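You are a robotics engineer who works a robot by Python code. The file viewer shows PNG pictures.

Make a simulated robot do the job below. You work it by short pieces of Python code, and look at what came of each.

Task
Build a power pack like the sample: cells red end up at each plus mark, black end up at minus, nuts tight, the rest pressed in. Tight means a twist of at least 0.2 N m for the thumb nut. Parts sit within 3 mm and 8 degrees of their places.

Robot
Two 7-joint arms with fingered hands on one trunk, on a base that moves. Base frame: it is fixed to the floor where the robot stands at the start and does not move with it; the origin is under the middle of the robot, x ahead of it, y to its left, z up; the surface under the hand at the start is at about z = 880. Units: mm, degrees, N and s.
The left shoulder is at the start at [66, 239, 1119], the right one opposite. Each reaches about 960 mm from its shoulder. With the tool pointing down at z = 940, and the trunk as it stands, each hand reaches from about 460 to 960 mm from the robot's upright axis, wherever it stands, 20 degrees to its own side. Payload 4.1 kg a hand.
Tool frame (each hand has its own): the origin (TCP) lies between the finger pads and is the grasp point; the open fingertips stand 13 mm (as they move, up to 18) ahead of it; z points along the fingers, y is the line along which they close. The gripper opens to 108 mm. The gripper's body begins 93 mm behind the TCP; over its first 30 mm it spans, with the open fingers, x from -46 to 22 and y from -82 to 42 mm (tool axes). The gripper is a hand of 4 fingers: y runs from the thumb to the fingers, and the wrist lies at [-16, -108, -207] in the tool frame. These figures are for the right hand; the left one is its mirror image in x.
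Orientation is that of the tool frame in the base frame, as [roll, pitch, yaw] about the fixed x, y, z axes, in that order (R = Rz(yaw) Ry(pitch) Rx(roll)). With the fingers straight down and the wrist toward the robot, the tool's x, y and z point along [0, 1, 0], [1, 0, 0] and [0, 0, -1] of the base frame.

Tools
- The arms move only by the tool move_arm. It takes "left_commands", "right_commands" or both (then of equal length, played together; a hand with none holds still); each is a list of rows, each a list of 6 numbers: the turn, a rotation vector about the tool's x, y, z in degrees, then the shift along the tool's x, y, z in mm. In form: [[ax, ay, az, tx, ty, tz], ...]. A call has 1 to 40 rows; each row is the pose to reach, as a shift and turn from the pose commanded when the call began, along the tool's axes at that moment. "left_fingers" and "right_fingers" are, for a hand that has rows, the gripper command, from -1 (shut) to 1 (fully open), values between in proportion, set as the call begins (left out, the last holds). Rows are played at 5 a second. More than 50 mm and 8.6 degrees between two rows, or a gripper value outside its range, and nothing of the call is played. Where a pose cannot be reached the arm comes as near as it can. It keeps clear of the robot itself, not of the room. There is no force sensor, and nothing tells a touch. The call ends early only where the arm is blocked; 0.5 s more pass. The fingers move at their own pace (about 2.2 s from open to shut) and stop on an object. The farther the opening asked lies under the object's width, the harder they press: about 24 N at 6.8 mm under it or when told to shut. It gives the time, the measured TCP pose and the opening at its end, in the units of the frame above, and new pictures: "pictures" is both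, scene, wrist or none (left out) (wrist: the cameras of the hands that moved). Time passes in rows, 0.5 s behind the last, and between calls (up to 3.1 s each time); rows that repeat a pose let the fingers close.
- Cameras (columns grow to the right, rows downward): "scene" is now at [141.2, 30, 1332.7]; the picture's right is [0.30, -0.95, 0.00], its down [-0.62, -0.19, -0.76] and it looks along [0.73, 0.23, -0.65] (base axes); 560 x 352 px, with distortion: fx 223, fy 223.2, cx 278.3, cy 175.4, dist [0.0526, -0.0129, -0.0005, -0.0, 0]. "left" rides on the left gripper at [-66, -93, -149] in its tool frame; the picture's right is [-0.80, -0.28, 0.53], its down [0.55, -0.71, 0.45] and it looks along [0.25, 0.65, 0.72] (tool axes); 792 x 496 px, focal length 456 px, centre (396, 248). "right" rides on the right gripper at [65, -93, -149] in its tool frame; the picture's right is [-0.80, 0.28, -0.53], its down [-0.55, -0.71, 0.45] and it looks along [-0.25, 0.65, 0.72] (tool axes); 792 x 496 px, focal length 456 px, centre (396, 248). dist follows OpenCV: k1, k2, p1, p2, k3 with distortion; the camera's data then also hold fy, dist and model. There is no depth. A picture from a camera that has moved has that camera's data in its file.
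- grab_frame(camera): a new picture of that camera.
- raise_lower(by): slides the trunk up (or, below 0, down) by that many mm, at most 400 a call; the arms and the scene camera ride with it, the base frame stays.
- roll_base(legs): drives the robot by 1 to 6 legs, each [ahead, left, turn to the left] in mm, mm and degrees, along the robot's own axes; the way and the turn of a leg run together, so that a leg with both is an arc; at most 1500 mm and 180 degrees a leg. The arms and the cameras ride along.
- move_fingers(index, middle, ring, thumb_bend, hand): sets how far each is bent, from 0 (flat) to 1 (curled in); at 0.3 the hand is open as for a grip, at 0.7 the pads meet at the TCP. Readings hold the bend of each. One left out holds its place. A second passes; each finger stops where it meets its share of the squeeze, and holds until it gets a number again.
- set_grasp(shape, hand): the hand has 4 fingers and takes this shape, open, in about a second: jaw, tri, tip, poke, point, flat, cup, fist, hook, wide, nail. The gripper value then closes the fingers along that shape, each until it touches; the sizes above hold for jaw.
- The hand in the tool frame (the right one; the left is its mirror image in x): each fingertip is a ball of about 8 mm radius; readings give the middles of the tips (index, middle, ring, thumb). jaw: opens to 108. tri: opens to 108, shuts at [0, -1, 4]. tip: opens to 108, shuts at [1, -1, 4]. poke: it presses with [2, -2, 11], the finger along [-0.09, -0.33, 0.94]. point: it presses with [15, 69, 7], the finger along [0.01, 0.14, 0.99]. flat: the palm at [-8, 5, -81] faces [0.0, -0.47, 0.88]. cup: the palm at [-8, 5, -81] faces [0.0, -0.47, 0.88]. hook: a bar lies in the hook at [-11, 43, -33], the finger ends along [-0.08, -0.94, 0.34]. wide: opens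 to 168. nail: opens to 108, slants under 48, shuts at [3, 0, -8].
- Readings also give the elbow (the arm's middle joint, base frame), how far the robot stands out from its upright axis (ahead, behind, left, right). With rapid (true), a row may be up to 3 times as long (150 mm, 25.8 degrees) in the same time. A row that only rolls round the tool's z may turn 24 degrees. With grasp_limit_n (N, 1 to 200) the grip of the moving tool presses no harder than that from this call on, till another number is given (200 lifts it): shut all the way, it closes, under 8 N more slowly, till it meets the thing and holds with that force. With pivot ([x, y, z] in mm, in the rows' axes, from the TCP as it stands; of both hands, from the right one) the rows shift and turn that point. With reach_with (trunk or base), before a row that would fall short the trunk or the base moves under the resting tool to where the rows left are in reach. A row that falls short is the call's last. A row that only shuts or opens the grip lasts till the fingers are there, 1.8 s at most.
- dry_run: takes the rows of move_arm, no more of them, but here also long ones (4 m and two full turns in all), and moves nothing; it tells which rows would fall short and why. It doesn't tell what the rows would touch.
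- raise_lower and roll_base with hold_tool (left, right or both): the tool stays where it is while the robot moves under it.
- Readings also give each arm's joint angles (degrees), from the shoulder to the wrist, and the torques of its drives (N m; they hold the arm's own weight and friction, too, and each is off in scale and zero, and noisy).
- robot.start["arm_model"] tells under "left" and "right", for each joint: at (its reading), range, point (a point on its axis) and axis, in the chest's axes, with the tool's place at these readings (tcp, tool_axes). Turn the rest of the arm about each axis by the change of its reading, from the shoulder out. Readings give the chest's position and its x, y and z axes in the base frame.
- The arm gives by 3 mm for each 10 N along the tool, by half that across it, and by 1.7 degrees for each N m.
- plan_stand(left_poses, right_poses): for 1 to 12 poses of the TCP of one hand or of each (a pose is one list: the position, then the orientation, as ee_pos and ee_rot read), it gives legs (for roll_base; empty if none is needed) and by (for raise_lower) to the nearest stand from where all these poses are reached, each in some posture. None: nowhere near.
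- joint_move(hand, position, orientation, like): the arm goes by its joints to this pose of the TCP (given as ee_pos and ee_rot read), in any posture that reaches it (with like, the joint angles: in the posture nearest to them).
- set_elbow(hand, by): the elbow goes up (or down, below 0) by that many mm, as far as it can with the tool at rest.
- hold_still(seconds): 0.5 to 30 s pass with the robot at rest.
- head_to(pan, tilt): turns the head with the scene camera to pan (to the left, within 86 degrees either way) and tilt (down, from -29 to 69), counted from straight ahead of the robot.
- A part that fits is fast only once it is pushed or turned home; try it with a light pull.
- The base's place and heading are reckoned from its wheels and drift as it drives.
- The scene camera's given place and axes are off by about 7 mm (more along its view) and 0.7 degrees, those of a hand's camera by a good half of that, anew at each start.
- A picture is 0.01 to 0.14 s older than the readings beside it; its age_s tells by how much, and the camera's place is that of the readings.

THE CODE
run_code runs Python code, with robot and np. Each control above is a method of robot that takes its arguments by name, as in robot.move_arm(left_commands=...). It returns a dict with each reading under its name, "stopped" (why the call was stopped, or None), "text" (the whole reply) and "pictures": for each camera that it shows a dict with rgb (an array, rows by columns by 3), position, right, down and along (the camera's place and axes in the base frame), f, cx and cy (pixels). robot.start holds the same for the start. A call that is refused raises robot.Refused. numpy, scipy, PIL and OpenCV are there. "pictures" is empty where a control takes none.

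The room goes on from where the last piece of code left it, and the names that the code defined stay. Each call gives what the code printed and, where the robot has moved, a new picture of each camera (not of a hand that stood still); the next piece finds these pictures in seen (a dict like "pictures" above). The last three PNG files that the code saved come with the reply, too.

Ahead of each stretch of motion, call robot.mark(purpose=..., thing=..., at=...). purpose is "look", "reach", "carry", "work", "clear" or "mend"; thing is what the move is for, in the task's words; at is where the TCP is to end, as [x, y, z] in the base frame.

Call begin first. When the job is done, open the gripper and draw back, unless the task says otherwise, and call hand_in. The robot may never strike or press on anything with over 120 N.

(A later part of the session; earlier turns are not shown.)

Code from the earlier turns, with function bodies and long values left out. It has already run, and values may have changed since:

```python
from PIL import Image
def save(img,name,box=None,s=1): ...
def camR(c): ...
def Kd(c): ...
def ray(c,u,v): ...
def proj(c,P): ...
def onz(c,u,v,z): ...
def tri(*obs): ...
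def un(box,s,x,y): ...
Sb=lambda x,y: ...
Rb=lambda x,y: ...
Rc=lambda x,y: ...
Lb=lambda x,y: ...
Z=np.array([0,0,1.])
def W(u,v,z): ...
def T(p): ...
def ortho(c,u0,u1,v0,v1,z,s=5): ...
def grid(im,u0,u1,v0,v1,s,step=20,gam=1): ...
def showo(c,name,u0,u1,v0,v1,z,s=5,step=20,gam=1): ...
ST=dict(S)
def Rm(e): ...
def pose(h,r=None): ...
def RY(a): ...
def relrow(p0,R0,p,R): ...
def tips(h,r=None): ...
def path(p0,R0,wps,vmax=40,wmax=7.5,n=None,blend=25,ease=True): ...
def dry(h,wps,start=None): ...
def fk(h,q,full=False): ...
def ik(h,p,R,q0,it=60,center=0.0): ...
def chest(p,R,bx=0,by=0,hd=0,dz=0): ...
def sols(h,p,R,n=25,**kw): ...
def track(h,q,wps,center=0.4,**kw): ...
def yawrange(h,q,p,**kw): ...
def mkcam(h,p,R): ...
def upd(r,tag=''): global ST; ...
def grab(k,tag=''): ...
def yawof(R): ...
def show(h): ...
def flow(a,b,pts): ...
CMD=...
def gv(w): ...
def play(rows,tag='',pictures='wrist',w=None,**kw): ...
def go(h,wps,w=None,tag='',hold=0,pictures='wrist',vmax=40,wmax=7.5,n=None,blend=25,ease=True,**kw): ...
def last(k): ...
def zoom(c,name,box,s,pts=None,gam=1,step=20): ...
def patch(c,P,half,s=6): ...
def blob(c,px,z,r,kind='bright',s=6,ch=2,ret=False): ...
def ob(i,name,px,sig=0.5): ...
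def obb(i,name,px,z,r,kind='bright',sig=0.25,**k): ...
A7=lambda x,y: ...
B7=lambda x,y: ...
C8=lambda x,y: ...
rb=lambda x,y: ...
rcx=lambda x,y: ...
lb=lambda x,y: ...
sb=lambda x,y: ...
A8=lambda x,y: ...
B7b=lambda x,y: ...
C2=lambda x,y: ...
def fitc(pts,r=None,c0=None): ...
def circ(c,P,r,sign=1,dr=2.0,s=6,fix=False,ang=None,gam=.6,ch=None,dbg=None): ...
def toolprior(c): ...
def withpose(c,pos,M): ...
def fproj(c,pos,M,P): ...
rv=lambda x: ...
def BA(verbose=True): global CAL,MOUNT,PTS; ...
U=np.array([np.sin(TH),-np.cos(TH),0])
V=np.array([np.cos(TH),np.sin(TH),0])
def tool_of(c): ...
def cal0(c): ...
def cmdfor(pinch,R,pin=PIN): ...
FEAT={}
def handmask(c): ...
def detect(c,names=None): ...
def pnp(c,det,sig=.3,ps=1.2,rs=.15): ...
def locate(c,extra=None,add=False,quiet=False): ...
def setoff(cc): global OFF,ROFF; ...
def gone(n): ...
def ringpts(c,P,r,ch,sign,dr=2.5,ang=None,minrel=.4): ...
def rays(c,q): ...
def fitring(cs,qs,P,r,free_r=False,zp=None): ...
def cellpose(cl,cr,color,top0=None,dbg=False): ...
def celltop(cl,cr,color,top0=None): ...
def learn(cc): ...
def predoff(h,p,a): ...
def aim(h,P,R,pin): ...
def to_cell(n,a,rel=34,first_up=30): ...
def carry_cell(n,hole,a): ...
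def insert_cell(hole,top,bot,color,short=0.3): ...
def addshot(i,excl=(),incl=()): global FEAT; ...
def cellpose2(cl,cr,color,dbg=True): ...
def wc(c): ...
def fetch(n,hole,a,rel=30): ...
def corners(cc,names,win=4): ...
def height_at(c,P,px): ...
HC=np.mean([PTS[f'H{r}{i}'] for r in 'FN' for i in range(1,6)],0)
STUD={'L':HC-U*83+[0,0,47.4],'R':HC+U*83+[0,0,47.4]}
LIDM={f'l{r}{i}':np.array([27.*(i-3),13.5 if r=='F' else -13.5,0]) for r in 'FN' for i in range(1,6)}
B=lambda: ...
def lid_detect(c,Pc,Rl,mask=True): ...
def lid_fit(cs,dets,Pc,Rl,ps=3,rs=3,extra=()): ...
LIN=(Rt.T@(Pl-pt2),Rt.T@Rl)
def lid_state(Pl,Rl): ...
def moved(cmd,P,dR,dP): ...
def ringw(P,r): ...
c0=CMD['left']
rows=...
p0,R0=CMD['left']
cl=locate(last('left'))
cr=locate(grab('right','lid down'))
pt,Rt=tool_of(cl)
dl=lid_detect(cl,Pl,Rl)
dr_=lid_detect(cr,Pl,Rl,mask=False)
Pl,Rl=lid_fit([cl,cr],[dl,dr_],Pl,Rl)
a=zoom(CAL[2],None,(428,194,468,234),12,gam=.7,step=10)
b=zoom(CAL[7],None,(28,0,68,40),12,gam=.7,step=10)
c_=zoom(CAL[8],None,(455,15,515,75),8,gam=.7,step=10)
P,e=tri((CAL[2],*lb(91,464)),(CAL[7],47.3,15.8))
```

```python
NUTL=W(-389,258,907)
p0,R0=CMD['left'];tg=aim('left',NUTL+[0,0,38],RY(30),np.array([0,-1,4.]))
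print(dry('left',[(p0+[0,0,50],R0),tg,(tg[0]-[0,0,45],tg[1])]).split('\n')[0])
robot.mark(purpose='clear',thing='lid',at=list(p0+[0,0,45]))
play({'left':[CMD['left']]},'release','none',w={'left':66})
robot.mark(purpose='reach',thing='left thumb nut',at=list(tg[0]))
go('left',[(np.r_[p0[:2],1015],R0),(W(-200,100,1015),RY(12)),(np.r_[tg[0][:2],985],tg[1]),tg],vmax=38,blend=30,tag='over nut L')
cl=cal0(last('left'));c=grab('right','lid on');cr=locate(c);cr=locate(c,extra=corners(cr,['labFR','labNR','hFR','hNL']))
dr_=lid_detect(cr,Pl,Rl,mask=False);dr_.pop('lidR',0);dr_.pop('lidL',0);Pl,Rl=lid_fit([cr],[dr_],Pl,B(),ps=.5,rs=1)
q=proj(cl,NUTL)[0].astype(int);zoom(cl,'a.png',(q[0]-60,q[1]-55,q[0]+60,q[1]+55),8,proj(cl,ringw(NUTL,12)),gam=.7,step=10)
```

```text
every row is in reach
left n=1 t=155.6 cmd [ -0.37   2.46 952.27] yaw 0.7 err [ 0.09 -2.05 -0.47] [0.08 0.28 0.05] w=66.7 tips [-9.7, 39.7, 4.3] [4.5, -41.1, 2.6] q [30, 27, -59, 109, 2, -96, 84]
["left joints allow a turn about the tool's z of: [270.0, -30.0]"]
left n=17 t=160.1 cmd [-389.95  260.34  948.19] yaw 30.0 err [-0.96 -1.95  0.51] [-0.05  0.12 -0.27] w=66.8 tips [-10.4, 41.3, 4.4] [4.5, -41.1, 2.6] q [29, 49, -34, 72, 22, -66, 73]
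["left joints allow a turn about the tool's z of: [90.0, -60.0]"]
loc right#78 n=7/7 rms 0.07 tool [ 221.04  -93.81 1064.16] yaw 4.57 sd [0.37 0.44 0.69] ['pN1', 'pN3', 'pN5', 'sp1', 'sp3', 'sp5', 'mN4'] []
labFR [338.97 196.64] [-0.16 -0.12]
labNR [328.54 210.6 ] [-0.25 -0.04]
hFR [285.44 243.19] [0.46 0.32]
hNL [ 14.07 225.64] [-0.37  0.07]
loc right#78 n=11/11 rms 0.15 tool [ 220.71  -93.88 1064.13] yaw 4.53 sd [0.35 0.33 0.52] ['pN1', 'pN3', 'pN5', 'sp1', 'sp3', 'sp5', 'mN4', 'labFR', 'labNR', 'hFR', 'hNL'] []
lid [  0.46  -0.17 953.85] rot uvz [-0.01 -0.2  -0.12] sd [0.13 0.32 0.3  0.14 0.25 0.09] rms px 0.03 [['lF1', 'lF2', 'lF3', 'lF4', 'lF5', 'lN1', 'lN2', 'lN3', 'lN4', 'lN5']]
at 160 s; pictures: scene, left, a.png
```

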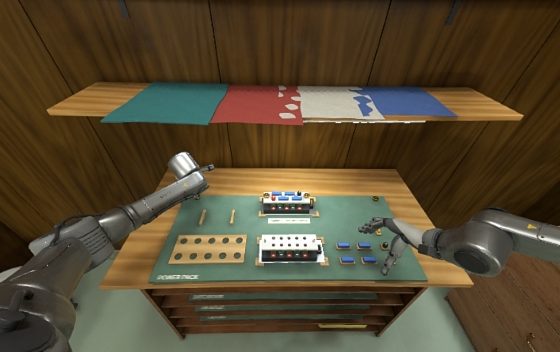

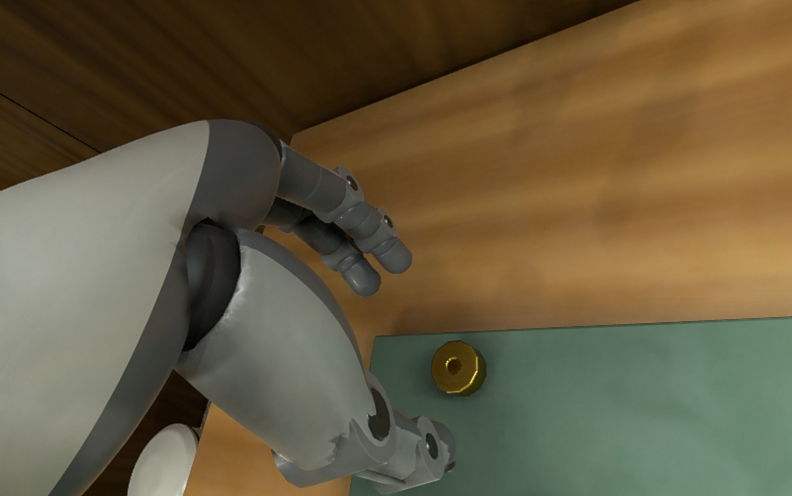

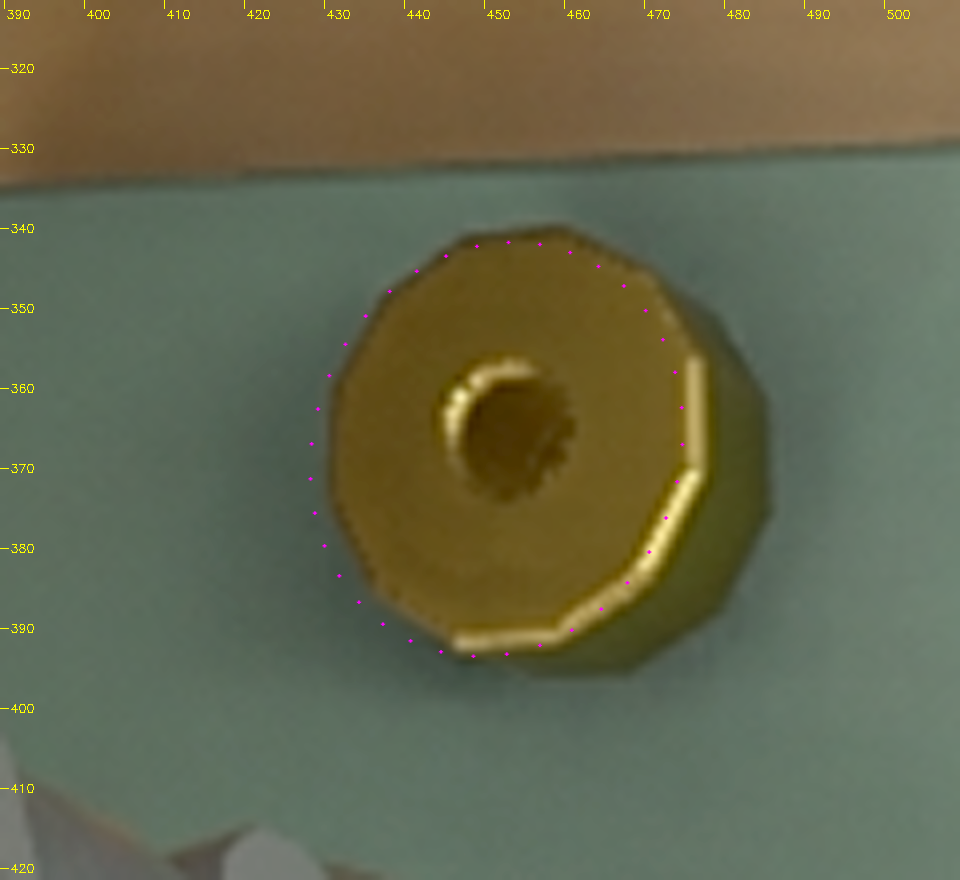

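```python
LIDP=HC*[1,1,0]+(Pl-HC)*[1,1,0]+[0,0,953.9];LIDR=rv([0,0,-.1])@B()
for n,m in LIDM.items():
    if n[1]!='i': PTS['q'+n[1:]]=LIDP+LIDR@m;FEAT['q'+n[1:]]=('hole',5.9,None)
P,e=tri((cl,453,365.3),(CAL[2],445.6,212.3),(CAL[7],46.7,16.0));print(T(P),e)
P2,e=tri((cl,453,365.3),(CAL[7],46.7,16.0));print(T(P2),e)
for z in (904,906,908): print(T(onz(cl,453,365.3,z)),circ(cl,onz(cl,453,365.3,z),11.8,sign=0,ch=[1,0,-1],ang=np.arange(60,240,3))[1:])
print('mat corner',T(tri((cl,374,337),(CAL[2],414.5,244.5),(CAL[7],29,10.3))[0]))
print('head foot',height_at(cl,onz(cl,477,371,906),(486,376)))
```

```text
[-388.89  258.83  905.99] [0.42 0.44 0.42]
[-388.39  258.71  906.59] [0.26 0.26]
[-389.56  259.58  904.  ] (np.float64(12.795509774018786), np.float64(0.5666666666666667))
[-388.52  259.06  906.  ] (np.float64(12.712092578554207), np.float64(0.6))
[-387.48  258.54  908.  ] (np.float64(12.4708115155464), np.float64(0.7))
mat corner [-448.32  278.52  890.7 ]
head foot (np.float64(895.9707221553848), np.float64(0.19217724335009914))
at 160 s; pictures: none, as the robot has not moved
```

```python
NUTL=onz(cl,453,365.3,906.3);setoff(cl);PINN=np.array([0,.4,3.7])
tg=cmdfor(NUTL-[0,0,3.8],RY(30),PINN);tg=(tg[0]-[0,0,.4],tg[1])
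robot.mark(purpose='reach',thing='left thumb nut',at=list(tg[0]))
go('left',[tg],w=38,vmax=16,tag='at nut L');print(ST['left_fingertips'])
cl2=cal0(last('left'));zoom(cl2,'a.png',(330,270,470,410),7,proj(cl2,ringw(NUTL,12)+list(tips('left'))),gam=.7,step=10)
pt,Rt=tool_of(cl2);print(Rt.T@(NUTL-pt))
```

```text
left n=5 t=162.0 cmd [-387.26  259.94  904.9 ] yaw 30.3 err [ 0.37 -1.82  0.5 ] [ 0.18  0.08 -0.2 ] w=37.8 tips [-9.7, 25.8, 4.5] [2.5, -27.1, 3.3] q [30, 45, -36, 65, 19, -61, 74]
["left joints allow a turn about the tool's z of: [50.0, -50.0]"]
[[-9.7, 25.8, 4.5], [9.0, 26.9, 3.6], [26.4, -7.9, -59.4], [2.5, -27.1, 3.3]]
[ 1.17  1.44 -0.51]
at 162 s; pictures: scene, left, a.png
```

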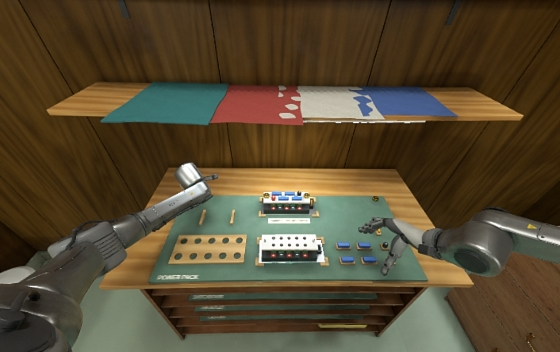

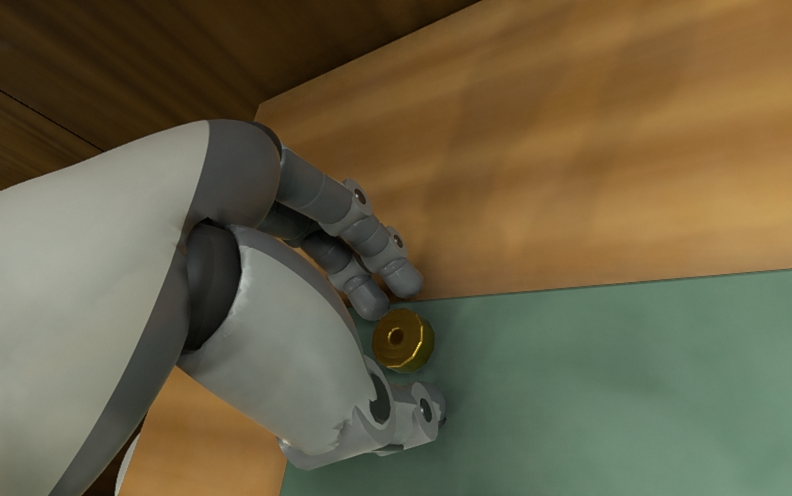

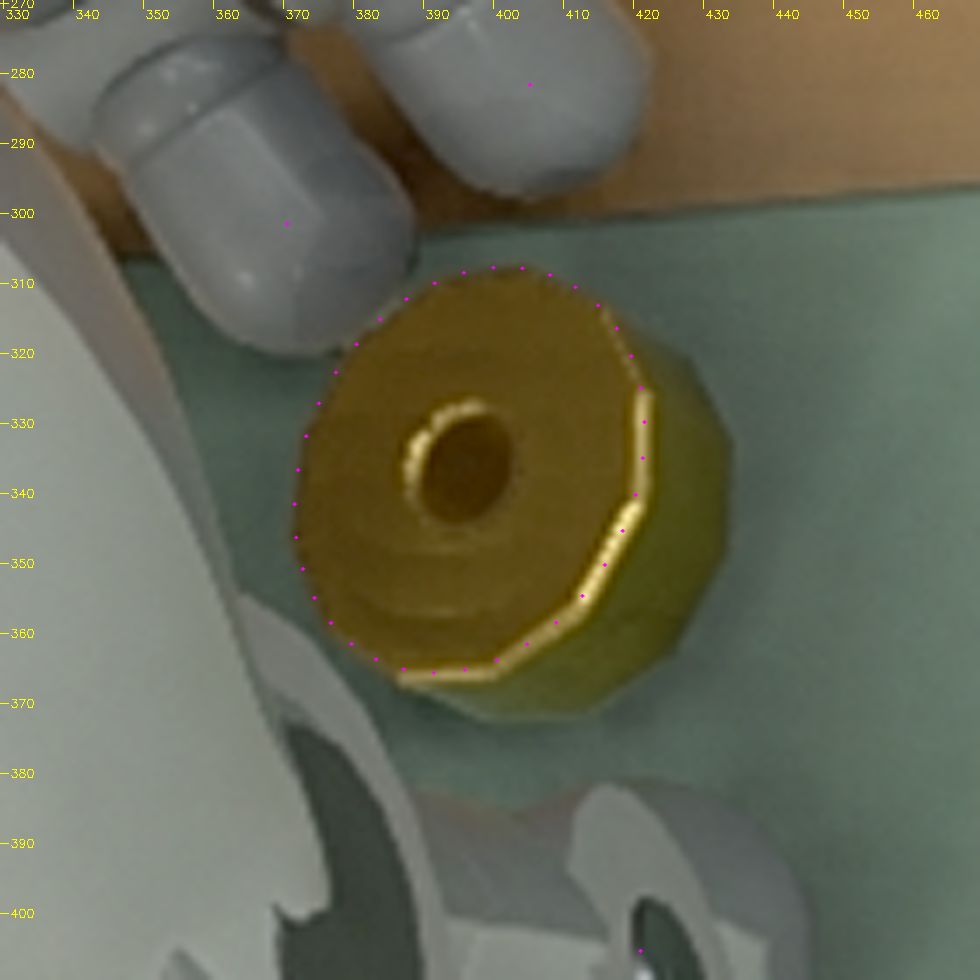

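```python
robot.mark(purpose='carry',thing='left thumb nut',at=list(STUD['L']+[0,0,14]))
play({'left':[CMD['left']]},'nut closed',w={'left':0},grasp_limit_n=14);print(ST['left_fingertips'])
def nut_top(c,P0_,dbg=None):
    """centre of the nut's top face, at the height of P0_"""
    P,r,q=circ(c,P0_,11.85,sign=0,ch=[1,.3,-1.3],gam=1,dr=2.5,dbg=dbg);return P,r,q
c=cal0(last('left'));zoom(c,'a.png',(330,270,470,410),7,gam=.7,step=10)
STUD={'L':STUD['L']-.2*V-.1*U,'R':STUD['R']-.2*V-.1*U}
NIN=np.array([0,.4,-.4]);p0,R0=CMD['left'];tg=aim('left',STUD['L']+[0,0,14+5],RY(30),NIN)
assert ST['left_gripper_width']>10
go('left',[(np.r_[p0[:2],975]+15*U-12*V,R0),(tg[0]+[0,0,30],tg[1]),tg],vmax=34,blend=30,tag='nut hover')
cl=locate(last('left'));learn(cl);cr=locate(grab('right','nut hover'));pt,Rt=tool_of(cl);P=pt+Rt@NIN;print(T(P)-T(STUD['L']))
a=zoom(cl,None,(350,290,470,410),6,proj(cl,ringw(P,11.85)+[P]),gam=.7,step=10);q=proj(cr,P)[0].astype(int)
b=zoom(cr,None,(0,q[1]-45,100,q[1]+75),6,proj(cr,ringw(P,11.85)+[P,STUD['L']]),gam=.7,step=10);Image.fromarray(np.hstack([a,b])).save('b.png')
```

```text
left n=1 t=162.7 cmd [-387.26  259.94  904.9 ] yaw 30.3 err [-0.02 -1.38  1.  ] [ 0.27  0.13 -0.2 ] w=24.5 tips [-10.1, 20.2, 5.0] [0.6, -22.0, 2.6] q [30, 45, -35, 65, 19, -61, 74]
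["left joints allow a turn about the tool's z of: [50.0, -50.0]"]
[[-10.1, 20.2, 5.0], [9.2, 18.6, 4.0], [26.4, -7.9, -59.4], [0.6, -22.0, 2.6]]
left n=16 t=167.4 cmd [-82.     1.77 987.93] yaw 30.1 err [-1.44 -1.87  0.97] [-0.11  0.04 -0.11] w=17.4 tips [-8.6, 15.9, 3.6] [-0.6, -16.8, 3.0] q [41, 41, -70, 120, 22, -113, 125]
["left joints allow a turn about the tool's z of: [130.0, -30.0]"]
loc left#81 n=14/14 rms 0.10 tool [-82.45  -0.62 989.88] yaw 30.15 sd [0.06 0.08 0.18] tool-cmd [-0.44 -2.39  1.95] [-0.12  0.11  0.01] ['pN1', 'pN3', 'sp1', 'sp3', 'sp5', 'mN4', 'qF1', 'qF2', 'qF3', 'qF4', 'qN1', 'qN2', 'qN3', 'qN4'] []
loc right#82 n=17/17 rms 0.06 tool [ 221.95  -94.28 1063.55] yaw 4.54 sd [0.28 0.32 0.51] ['pN1', 'pN3', 'pN5', 'sp1', 'sp3', 'sp5', 'mN4', 'qF1', 'qF2', 'qF3', 'qF4', 'qF5', 'qN1', 'qN2', 'qN3', 'qN4', 'qN5'] []
[-0.15 -0.19 20.3 ]
at 167 s; pictures: scene, left, a.png, b.png
```

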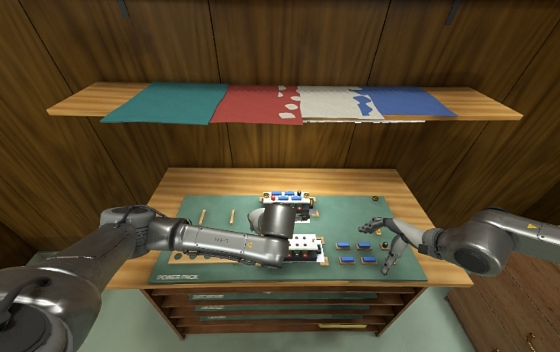

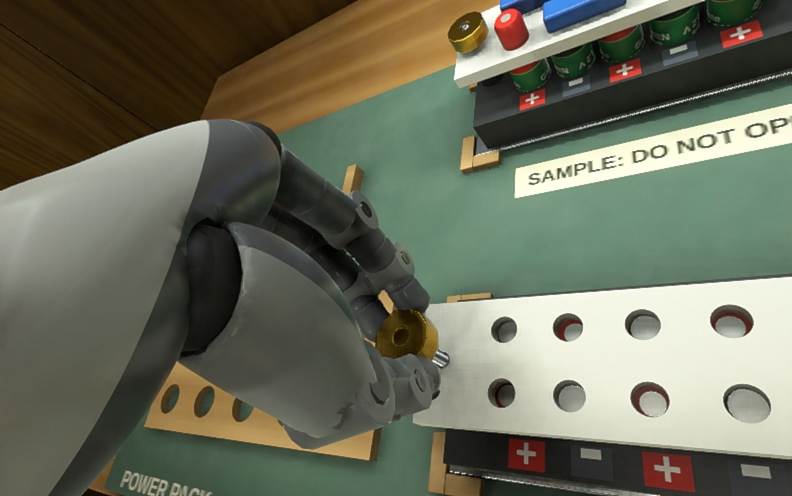

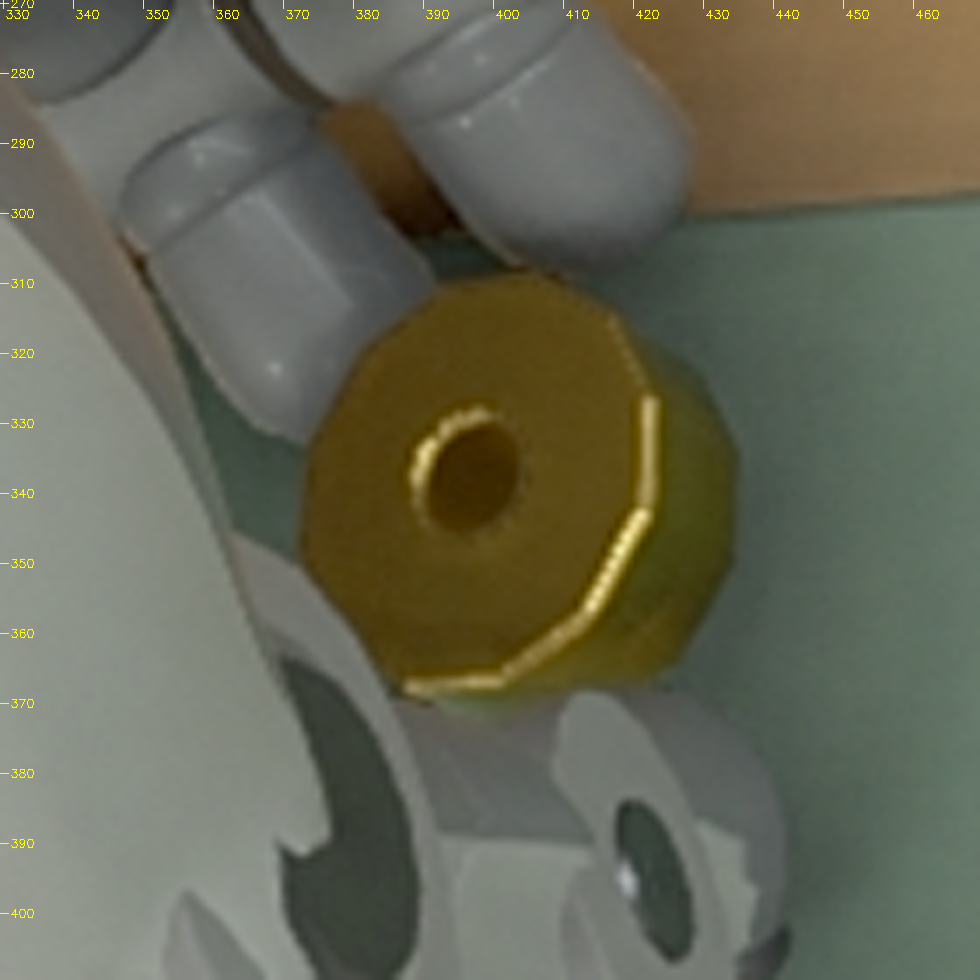

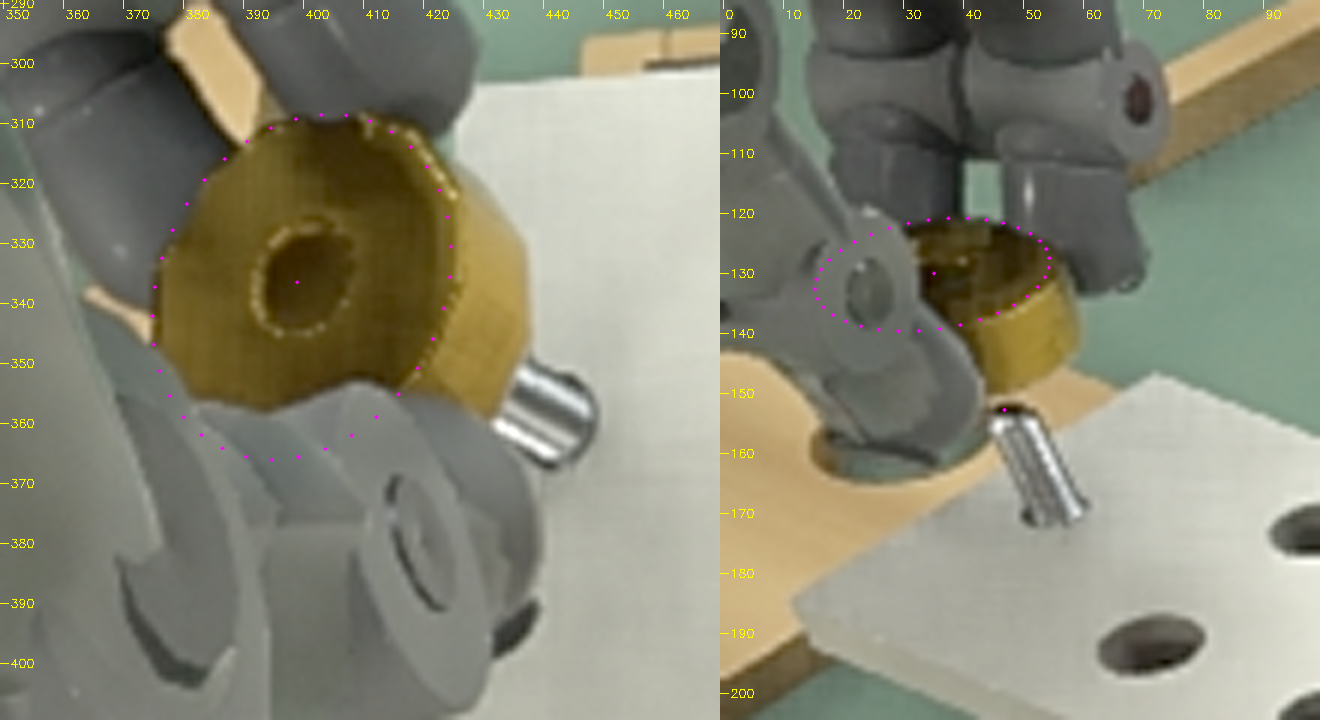

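```python
NIN=np.array([-.15,1.0,.3]);P=pt+Rt@NIN;d=STUD['L']-P;p0,R0=CMD['left'];d[2]=0;d=d-.15*V
play({'left':[(p0+d-[0,0,z],R0) for z in (2,4.2,6,7.6)]},'nut on')
def nutview(h='left',key='L',name='a.png'):
    cl=locate(last('left'),quiet=True);cr=locate(grab('right','nut'),quiet=True);pt,Rt=tool_of(cl);P=pt+Rt@NIN
    print('tool-cmd',T(pt)-T(CMD['left'][0]),'nut(pred)-stud tip',T(P)-T(STUD[key]))
    a=zoom(cl,None,(350,290,470,410),6,proj(cl,ringw(P,11.85)[::2]+[P]),gam=.7,step=10);q=proj(cr,P)[0].astype(int)
    b=zoom(cr,None,(0,q[1]-45,100,q[1]+75),6,proj(cr,ringw(P,11.85)[::2]+[P]),gam=.7,step=10);Image.fromarray(np.hstack([a,b])).save(name);return cl,cr
cl,cr=nutview();print(ST['left_joint torques'])
```

```text
left n=4 t=168.7 cmd [-81.68   1.21 980.33] yaw 30.1 err [-1.01 -1.56  1.07] [-0.11  0.04 -0.11] w=17.9 tips [-9.7, 16.1, 4.0] [-0.6, -16.8, 3.0] q [41, 40, -71, 119, 21, -112, 125]
["left joints allow a turn about the tool's z of: [130.0, -30.0]"]
tool-cmd [-1.1  -1.71  0.6 ] nut(pred)-stud tip [-0.66  0.53 10.66]
[16.99, 5.1, 6.89, 5.63, -1.42, -0.29, -0.06]
at 169 s; pictures: scene, left, a.png
```

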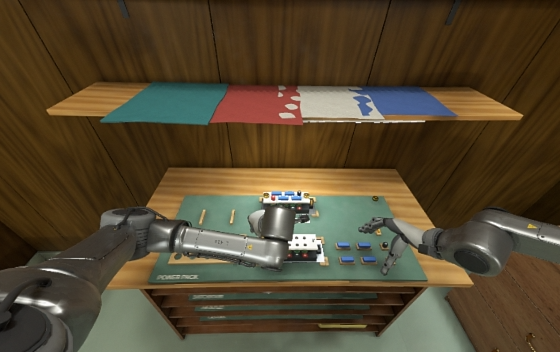

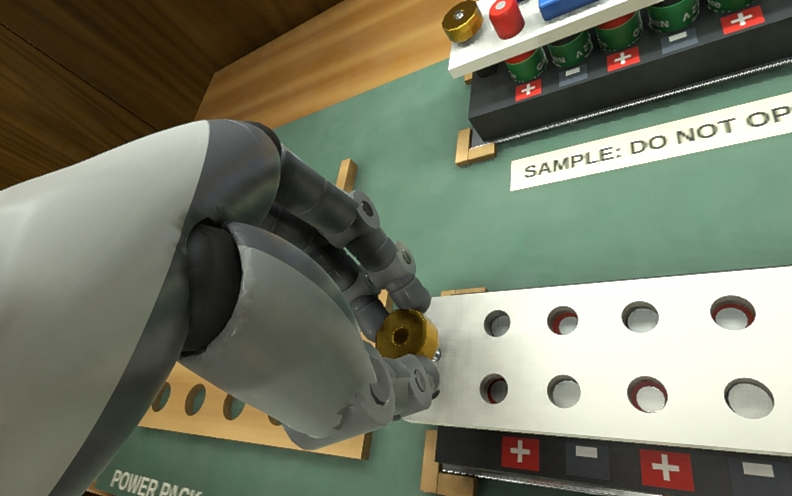

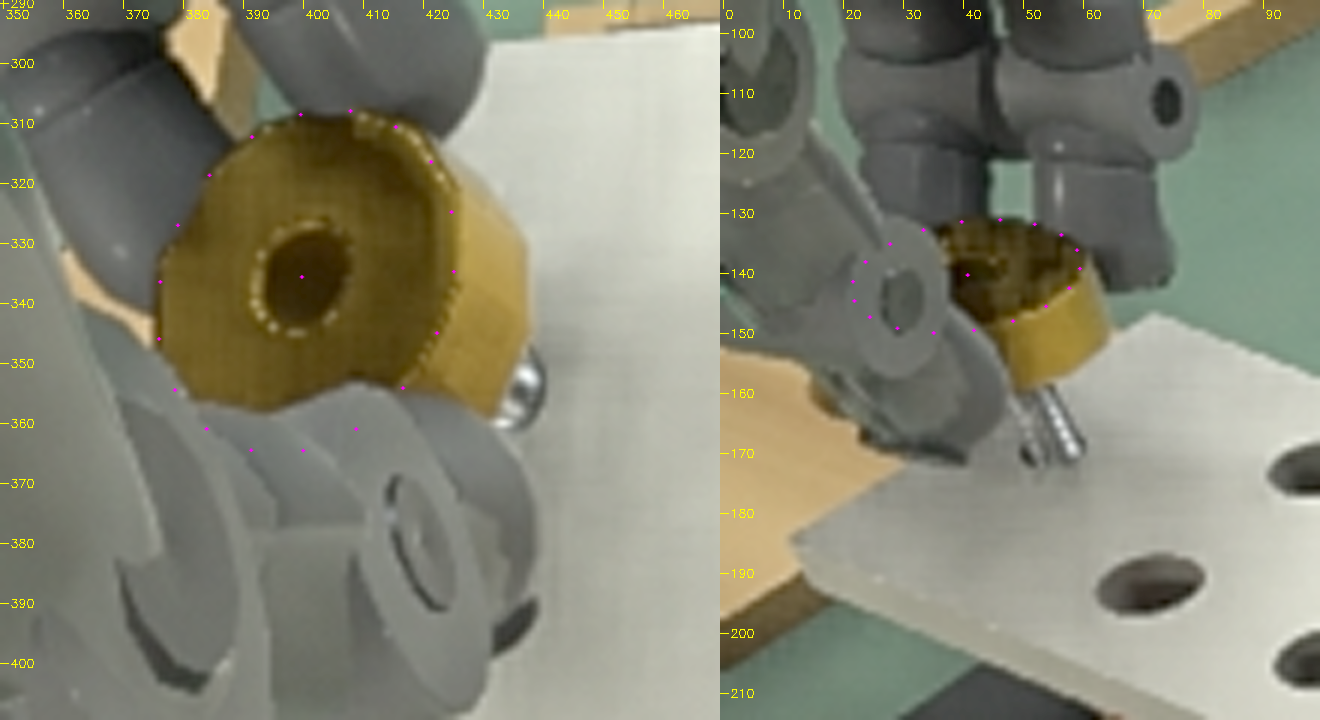

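```python
robot.mark(purpose='work',thing='left thumb nut',at=list(STUD['L']))
p0,R0=CMD['left'];d=.45*U-.35*V
play({'left':[(p0+d-[0,0,z],R0) for z in (1.5,3,4)]},'nut on2')
cl,cr=nutview();print(ST['left_joint torques'])
```

```text
left n=3 t=169.8 cmd [-81.23   0.86 976.33] yaw 30.1 err [-0.29 -0.54  1.27] [-0.07  0.18 -0.11] w=17.2 tips [-9.2, 16.0, 3.9] [-0.6, -16.8, 3.0] q [41, 40, -71, 118, 20, -111, 125]
["left joints allow a turn about the tool's z of: [130.0, -40.0]"]
tool-cmd [-0.69 -0.9   1.51] nut(pred)-stud tip [0.2  0.99 7.56]
[17.9, 4.05, 7.47, 6.47, -1.28, 0.19, -0.01]
at 170 s; pictures: scene, left, a.png
```

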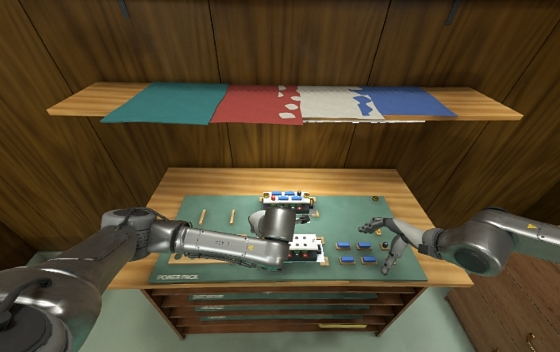

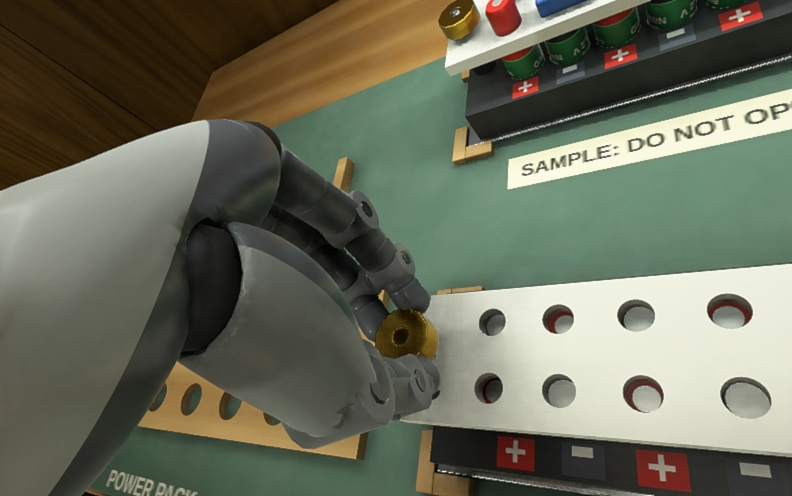

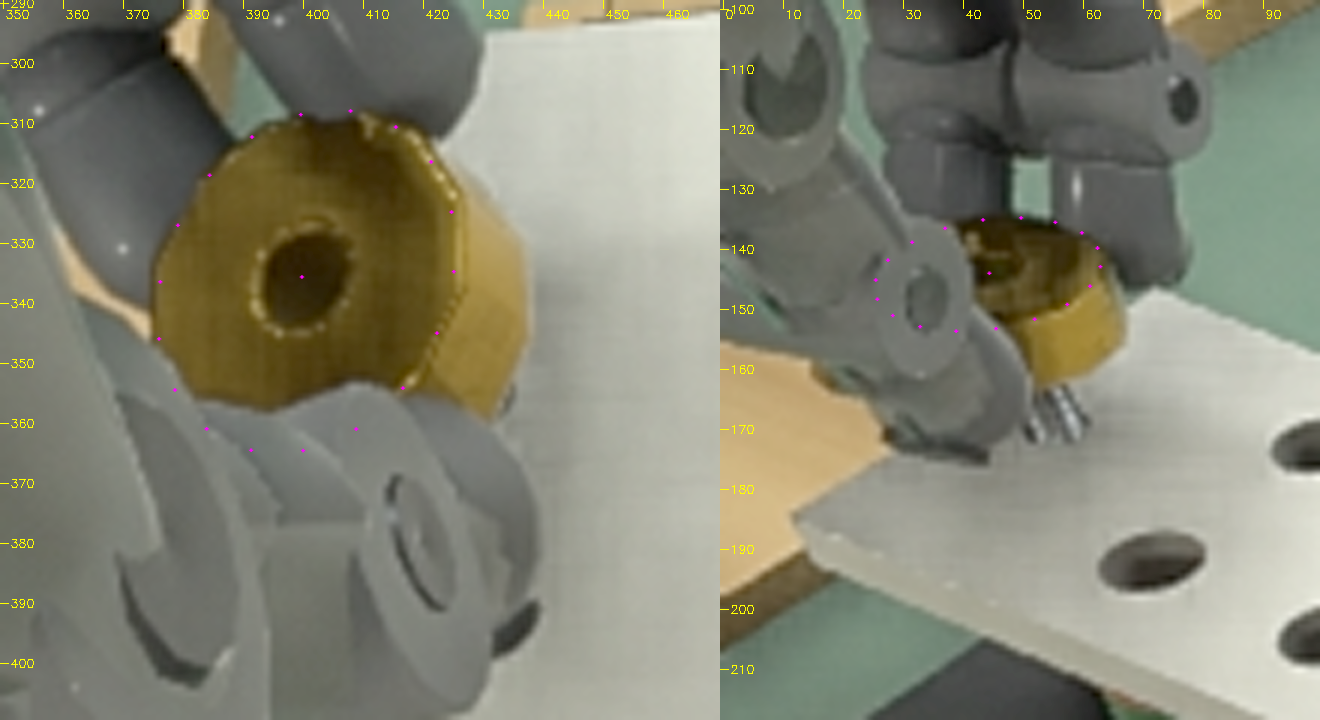

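```python
p0,R0=CMD['left'];d=-.2*U-.8*V
play({'left':[(p0+d-[0,0,z],R0) for z in (1,2.7,4)]},'nut on3')
cl,cr=nutview();print(ST['left_joint torques'])
```

```text
left n=3 t=170.9 cmd [-81.43   0.06 972.33] yaw 30.1 err [-0.71 -1.33  0.57] [-0.02  0.09 -0.11] w=17.2 tips [-9.2, 16.0, 3.9] [-0.6, -16.8, 3.0] q [40, 40, -72, 118, 20, -111, 125]
["left joints allow a turn about the tool's z of: [130.0, -40.0]"]
tool-cmd [-1.04 -1.02  1.41] nut(pred)-stud tip [-0.34  0.07  3.47]
[17.87, 3.8, 6.91, 6.86, -1.16, -0.13, -0.14]
at 171 s; pictures: scene, left, a.png
```

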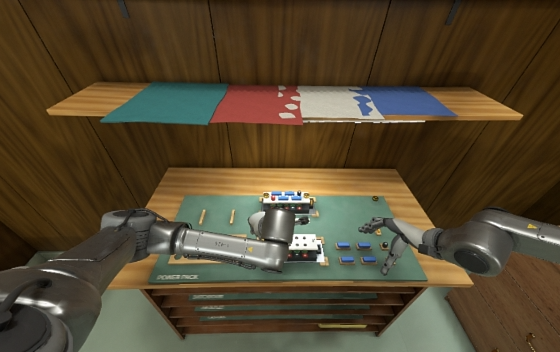

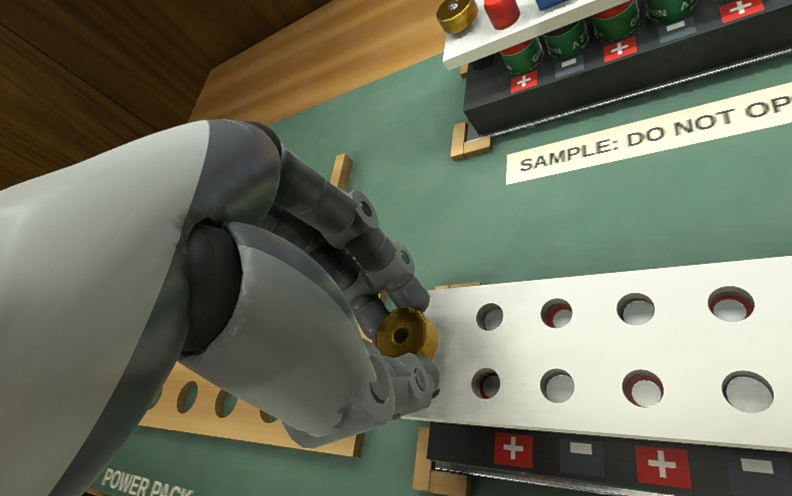

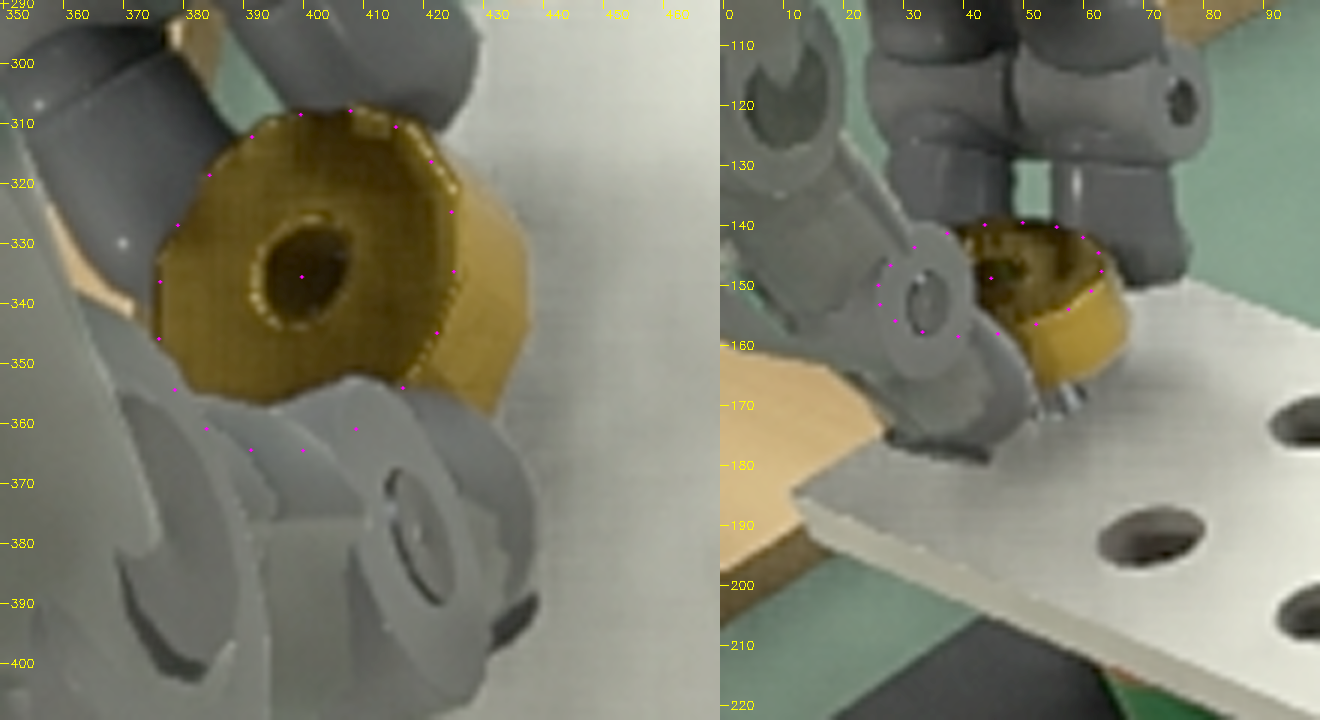

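```python
p0,R0=CMD['left'];d=.3*U+.2*V
play({'left':[(p0+d-[0,0,z],R0) for z in (1.5,3)]},'nut on4')
cl,cr=nutview();print(ST['left_joint torques'])
```

```text
left n=2 t=171.8 cmd [-81.13   0.26 969.33] yaw 30.1 err [-0.25 -1.78 -0.23] [-0.02  0.09 -0.01] w=18.1 tips [-10.4, 16.2, 4.2] [-0.2, -15.7, 2.7] q [40, 40, -72, 118, 20, -111, 125]
["left joints allow a turn about the tool's z of: [360.0, -40.0]"]
tool-cmd [-1.72 -1.1   1.14] nut(pred)-stud tip [-0.73  0.19  0.2 ]
[16.33, 3.52, 6.74, 7.18, -0.75, 0.24, -0.22]
at 172 s; pictures: scene, left, a.png
```

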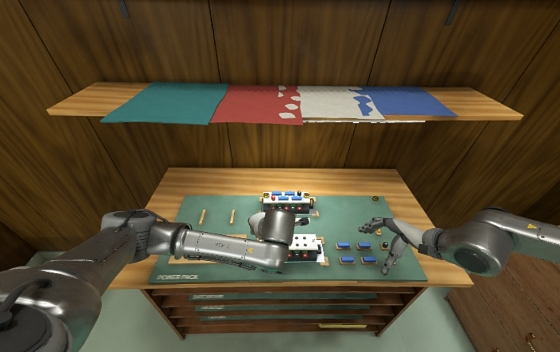

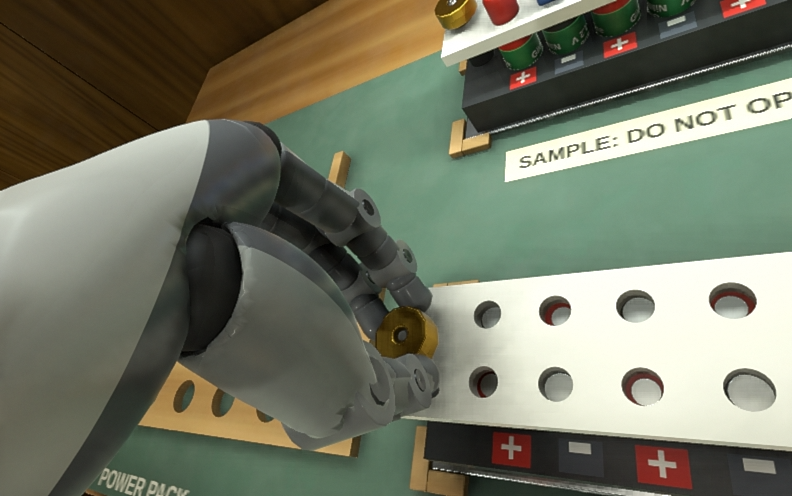

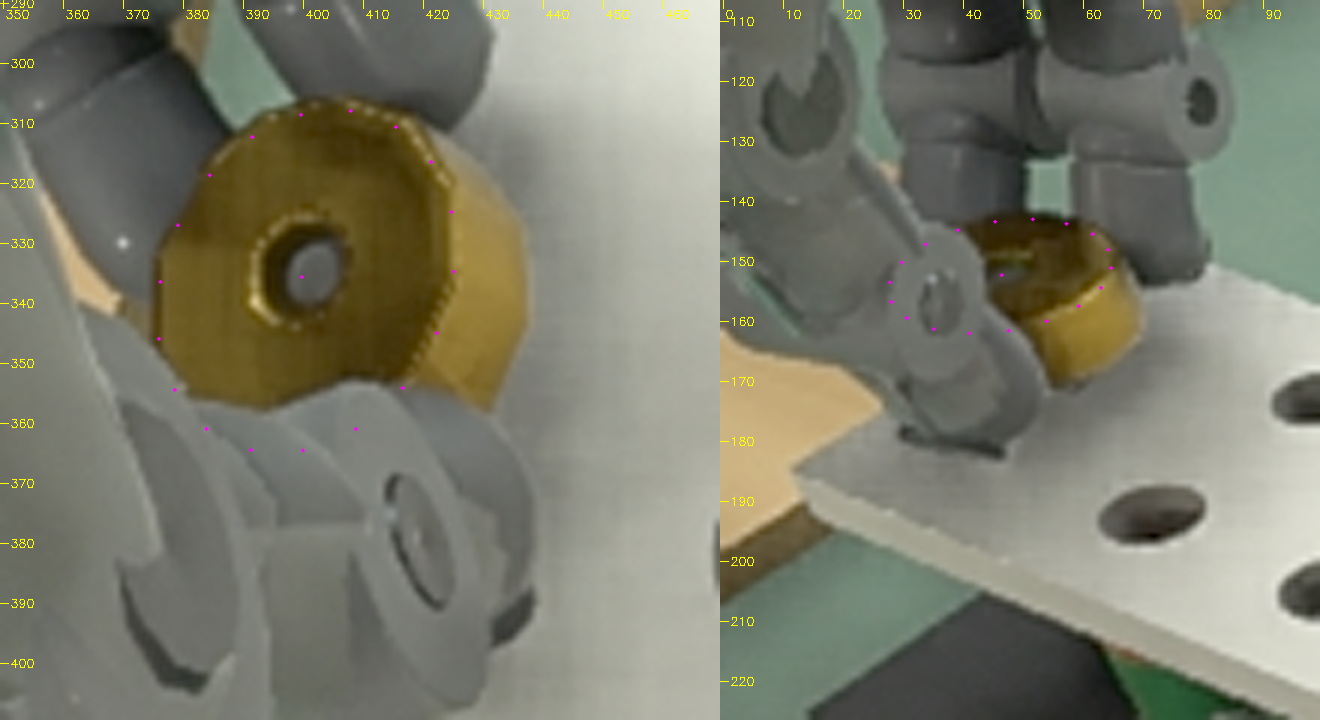

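```python
cs=[CAL[1],CAL[7],CAL[8],CAL[81]]
SN=W(-82.4,210,969)
ims=[]
for c in cs:
    q=proj(c,SN)[0].astype(int);b=(q[0]-25,max(q[1]-25,0));ims.append(zoom(c,None,(*b,b[0]+50,b[1]+55),7,proj(c,ringw(SN,11.85)[::2]+[SN]+ringw(SN-[0,0,10],11.85)[::2]),gam=.7,step=10))
Image.fromarray(np.hstack(ims)).save('a.png')
print(T(tri((CAL[1],*rb(328,146)),(CAL[7],*B7(291,122)),(CAL[8],*A8(164,144)))[0]))
```

```text
[-82.63 209.93 967.68]
at 172 s; pictures: a.png
```

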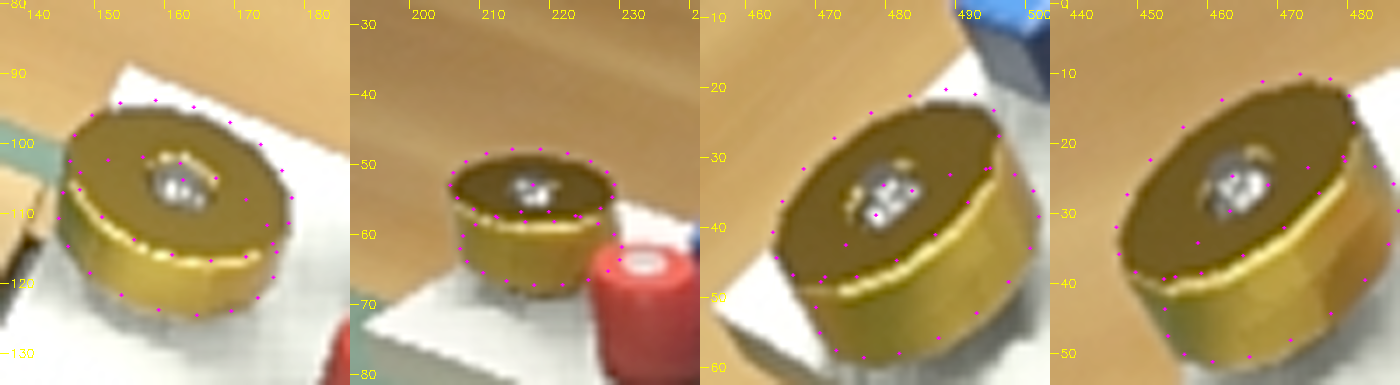

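```python
def turn_rows(c0,piv,ang,n,dz=0,dxy=np.zeros(3)):
    w=np.ones(n);w[0]=.6;w[-1]=.5;s=np.cumsum(w)/w.sum()
    return [moved(c0,piv,rv([0,0,ang*x]),dxy*x+Z*dz*x) for x in s]
c0=CMD['left'];piv=c0[0]+c0[1]@NIN
rows=turn_rows(c0,piv,-150,19,dz=-.8,dxy=1.5*U-0.5*V)
t=dry('left',rows);print(t.split('\n')[0])
if 'every row' in t:
    play({'left':rows},'turn1')
    cl,cr=nutview();print(ST['left_joint torques'],ST['left_fingertips'])
```

```text
every row is in reach
left n=19 t=176.1 cmd [-80.79   1.33 968.53] yaw -119.9 err [-1.76 -2.25  1.07] [-0.18  0.3  -0.12] w=16.8 tips [-9.9, 13.5, 3.3] [0.0, -16.6, 2.2] q [93, 47, -146, 96, 23, 29, 35]
["left joints allow a turn about the tool's z of: [270.0, -190.0]"]
Traceback (most recent call last):
  File "code19", line 46, in locate
    cc2,e,sd=pnp(cal0(c),det);cc=cc2
             ~~~^^^^^^^^^^^^^
  File "code19", line 39, in pnp
    o=least_squares(f,np.zeros(6),loss='cauchy',f_scale=2.5)
  File "code19", line 38, in <lambda>
    f=lambda x:np.r_[x[:3]/ps,x[3:]/rs,((fproj(c,*cam(x),X)-q)/sig).ravel()]
                                         ~~~~~^^^^^^^^^^^^^
  File "code17", line 49, in fproj
    Q=(P-pos)@M;x=Q[:,0]/Q[:,2];y=Q[:,1]/Q[:,2]
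       ~^~~~
ValueError: operands could not be broadcast together with shapes (0,) (3,)
at 176 s; pictures: scene, left
```

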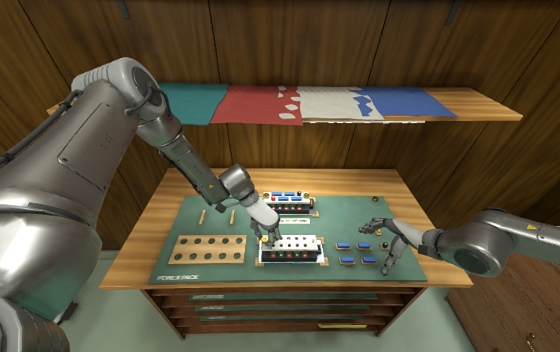

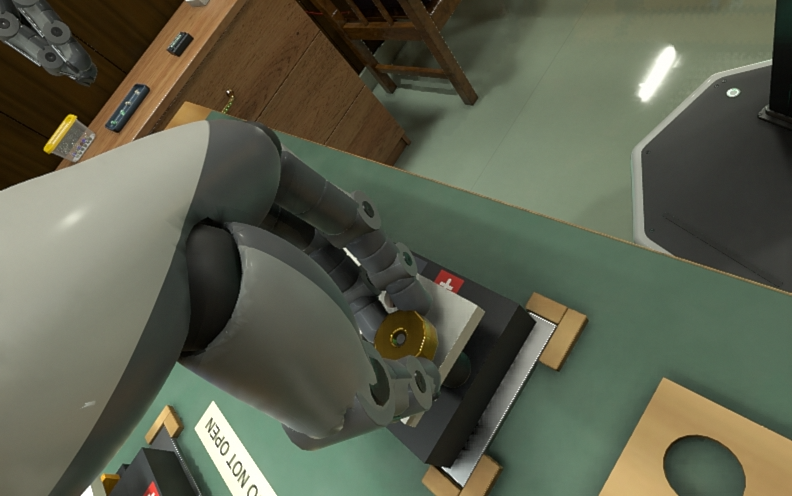

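```python
print(ST['left_elbow'],ST['left_joint torques'],ST['left_fingertips'],ST['chest position'])
cl=cal0(last('left'));ex=corners(cl,['labFL','labNL','hNL','hFL','shNL'])
cr=locate(grab('right','nut'),quiet=True)
SL=STUD['L']
a=zoom(cl,None,(350,290,470,410),6,None,gam=.7,step=10)
b=zoom(cr,None,(0,110,100,230),6,proj(cr,ringw(SL+[0,0,1],11.85)[::2]+[SL]),gam=.7,step=10);Image.fromarray(np.hstack([a,b])).save('a.png')
```

```text
[430.9, 402.8, 1464.6] [22.44, 4.29, 5.79, -0.32, 0.12, 0.82, 0.0] [[-9.9, 13.5, 3.3], [9.5, 13.6, 4.3], [26.5, -3.9, -70.5], [0.0, -16.6, 2.2]] [6.2, -0.1, 1399.6]
hNL [514.38 303.1 ] [0. 0.]
hFL [420.52 461.59] [3.34 1.31]
at 176 s; pictures: a.png
```

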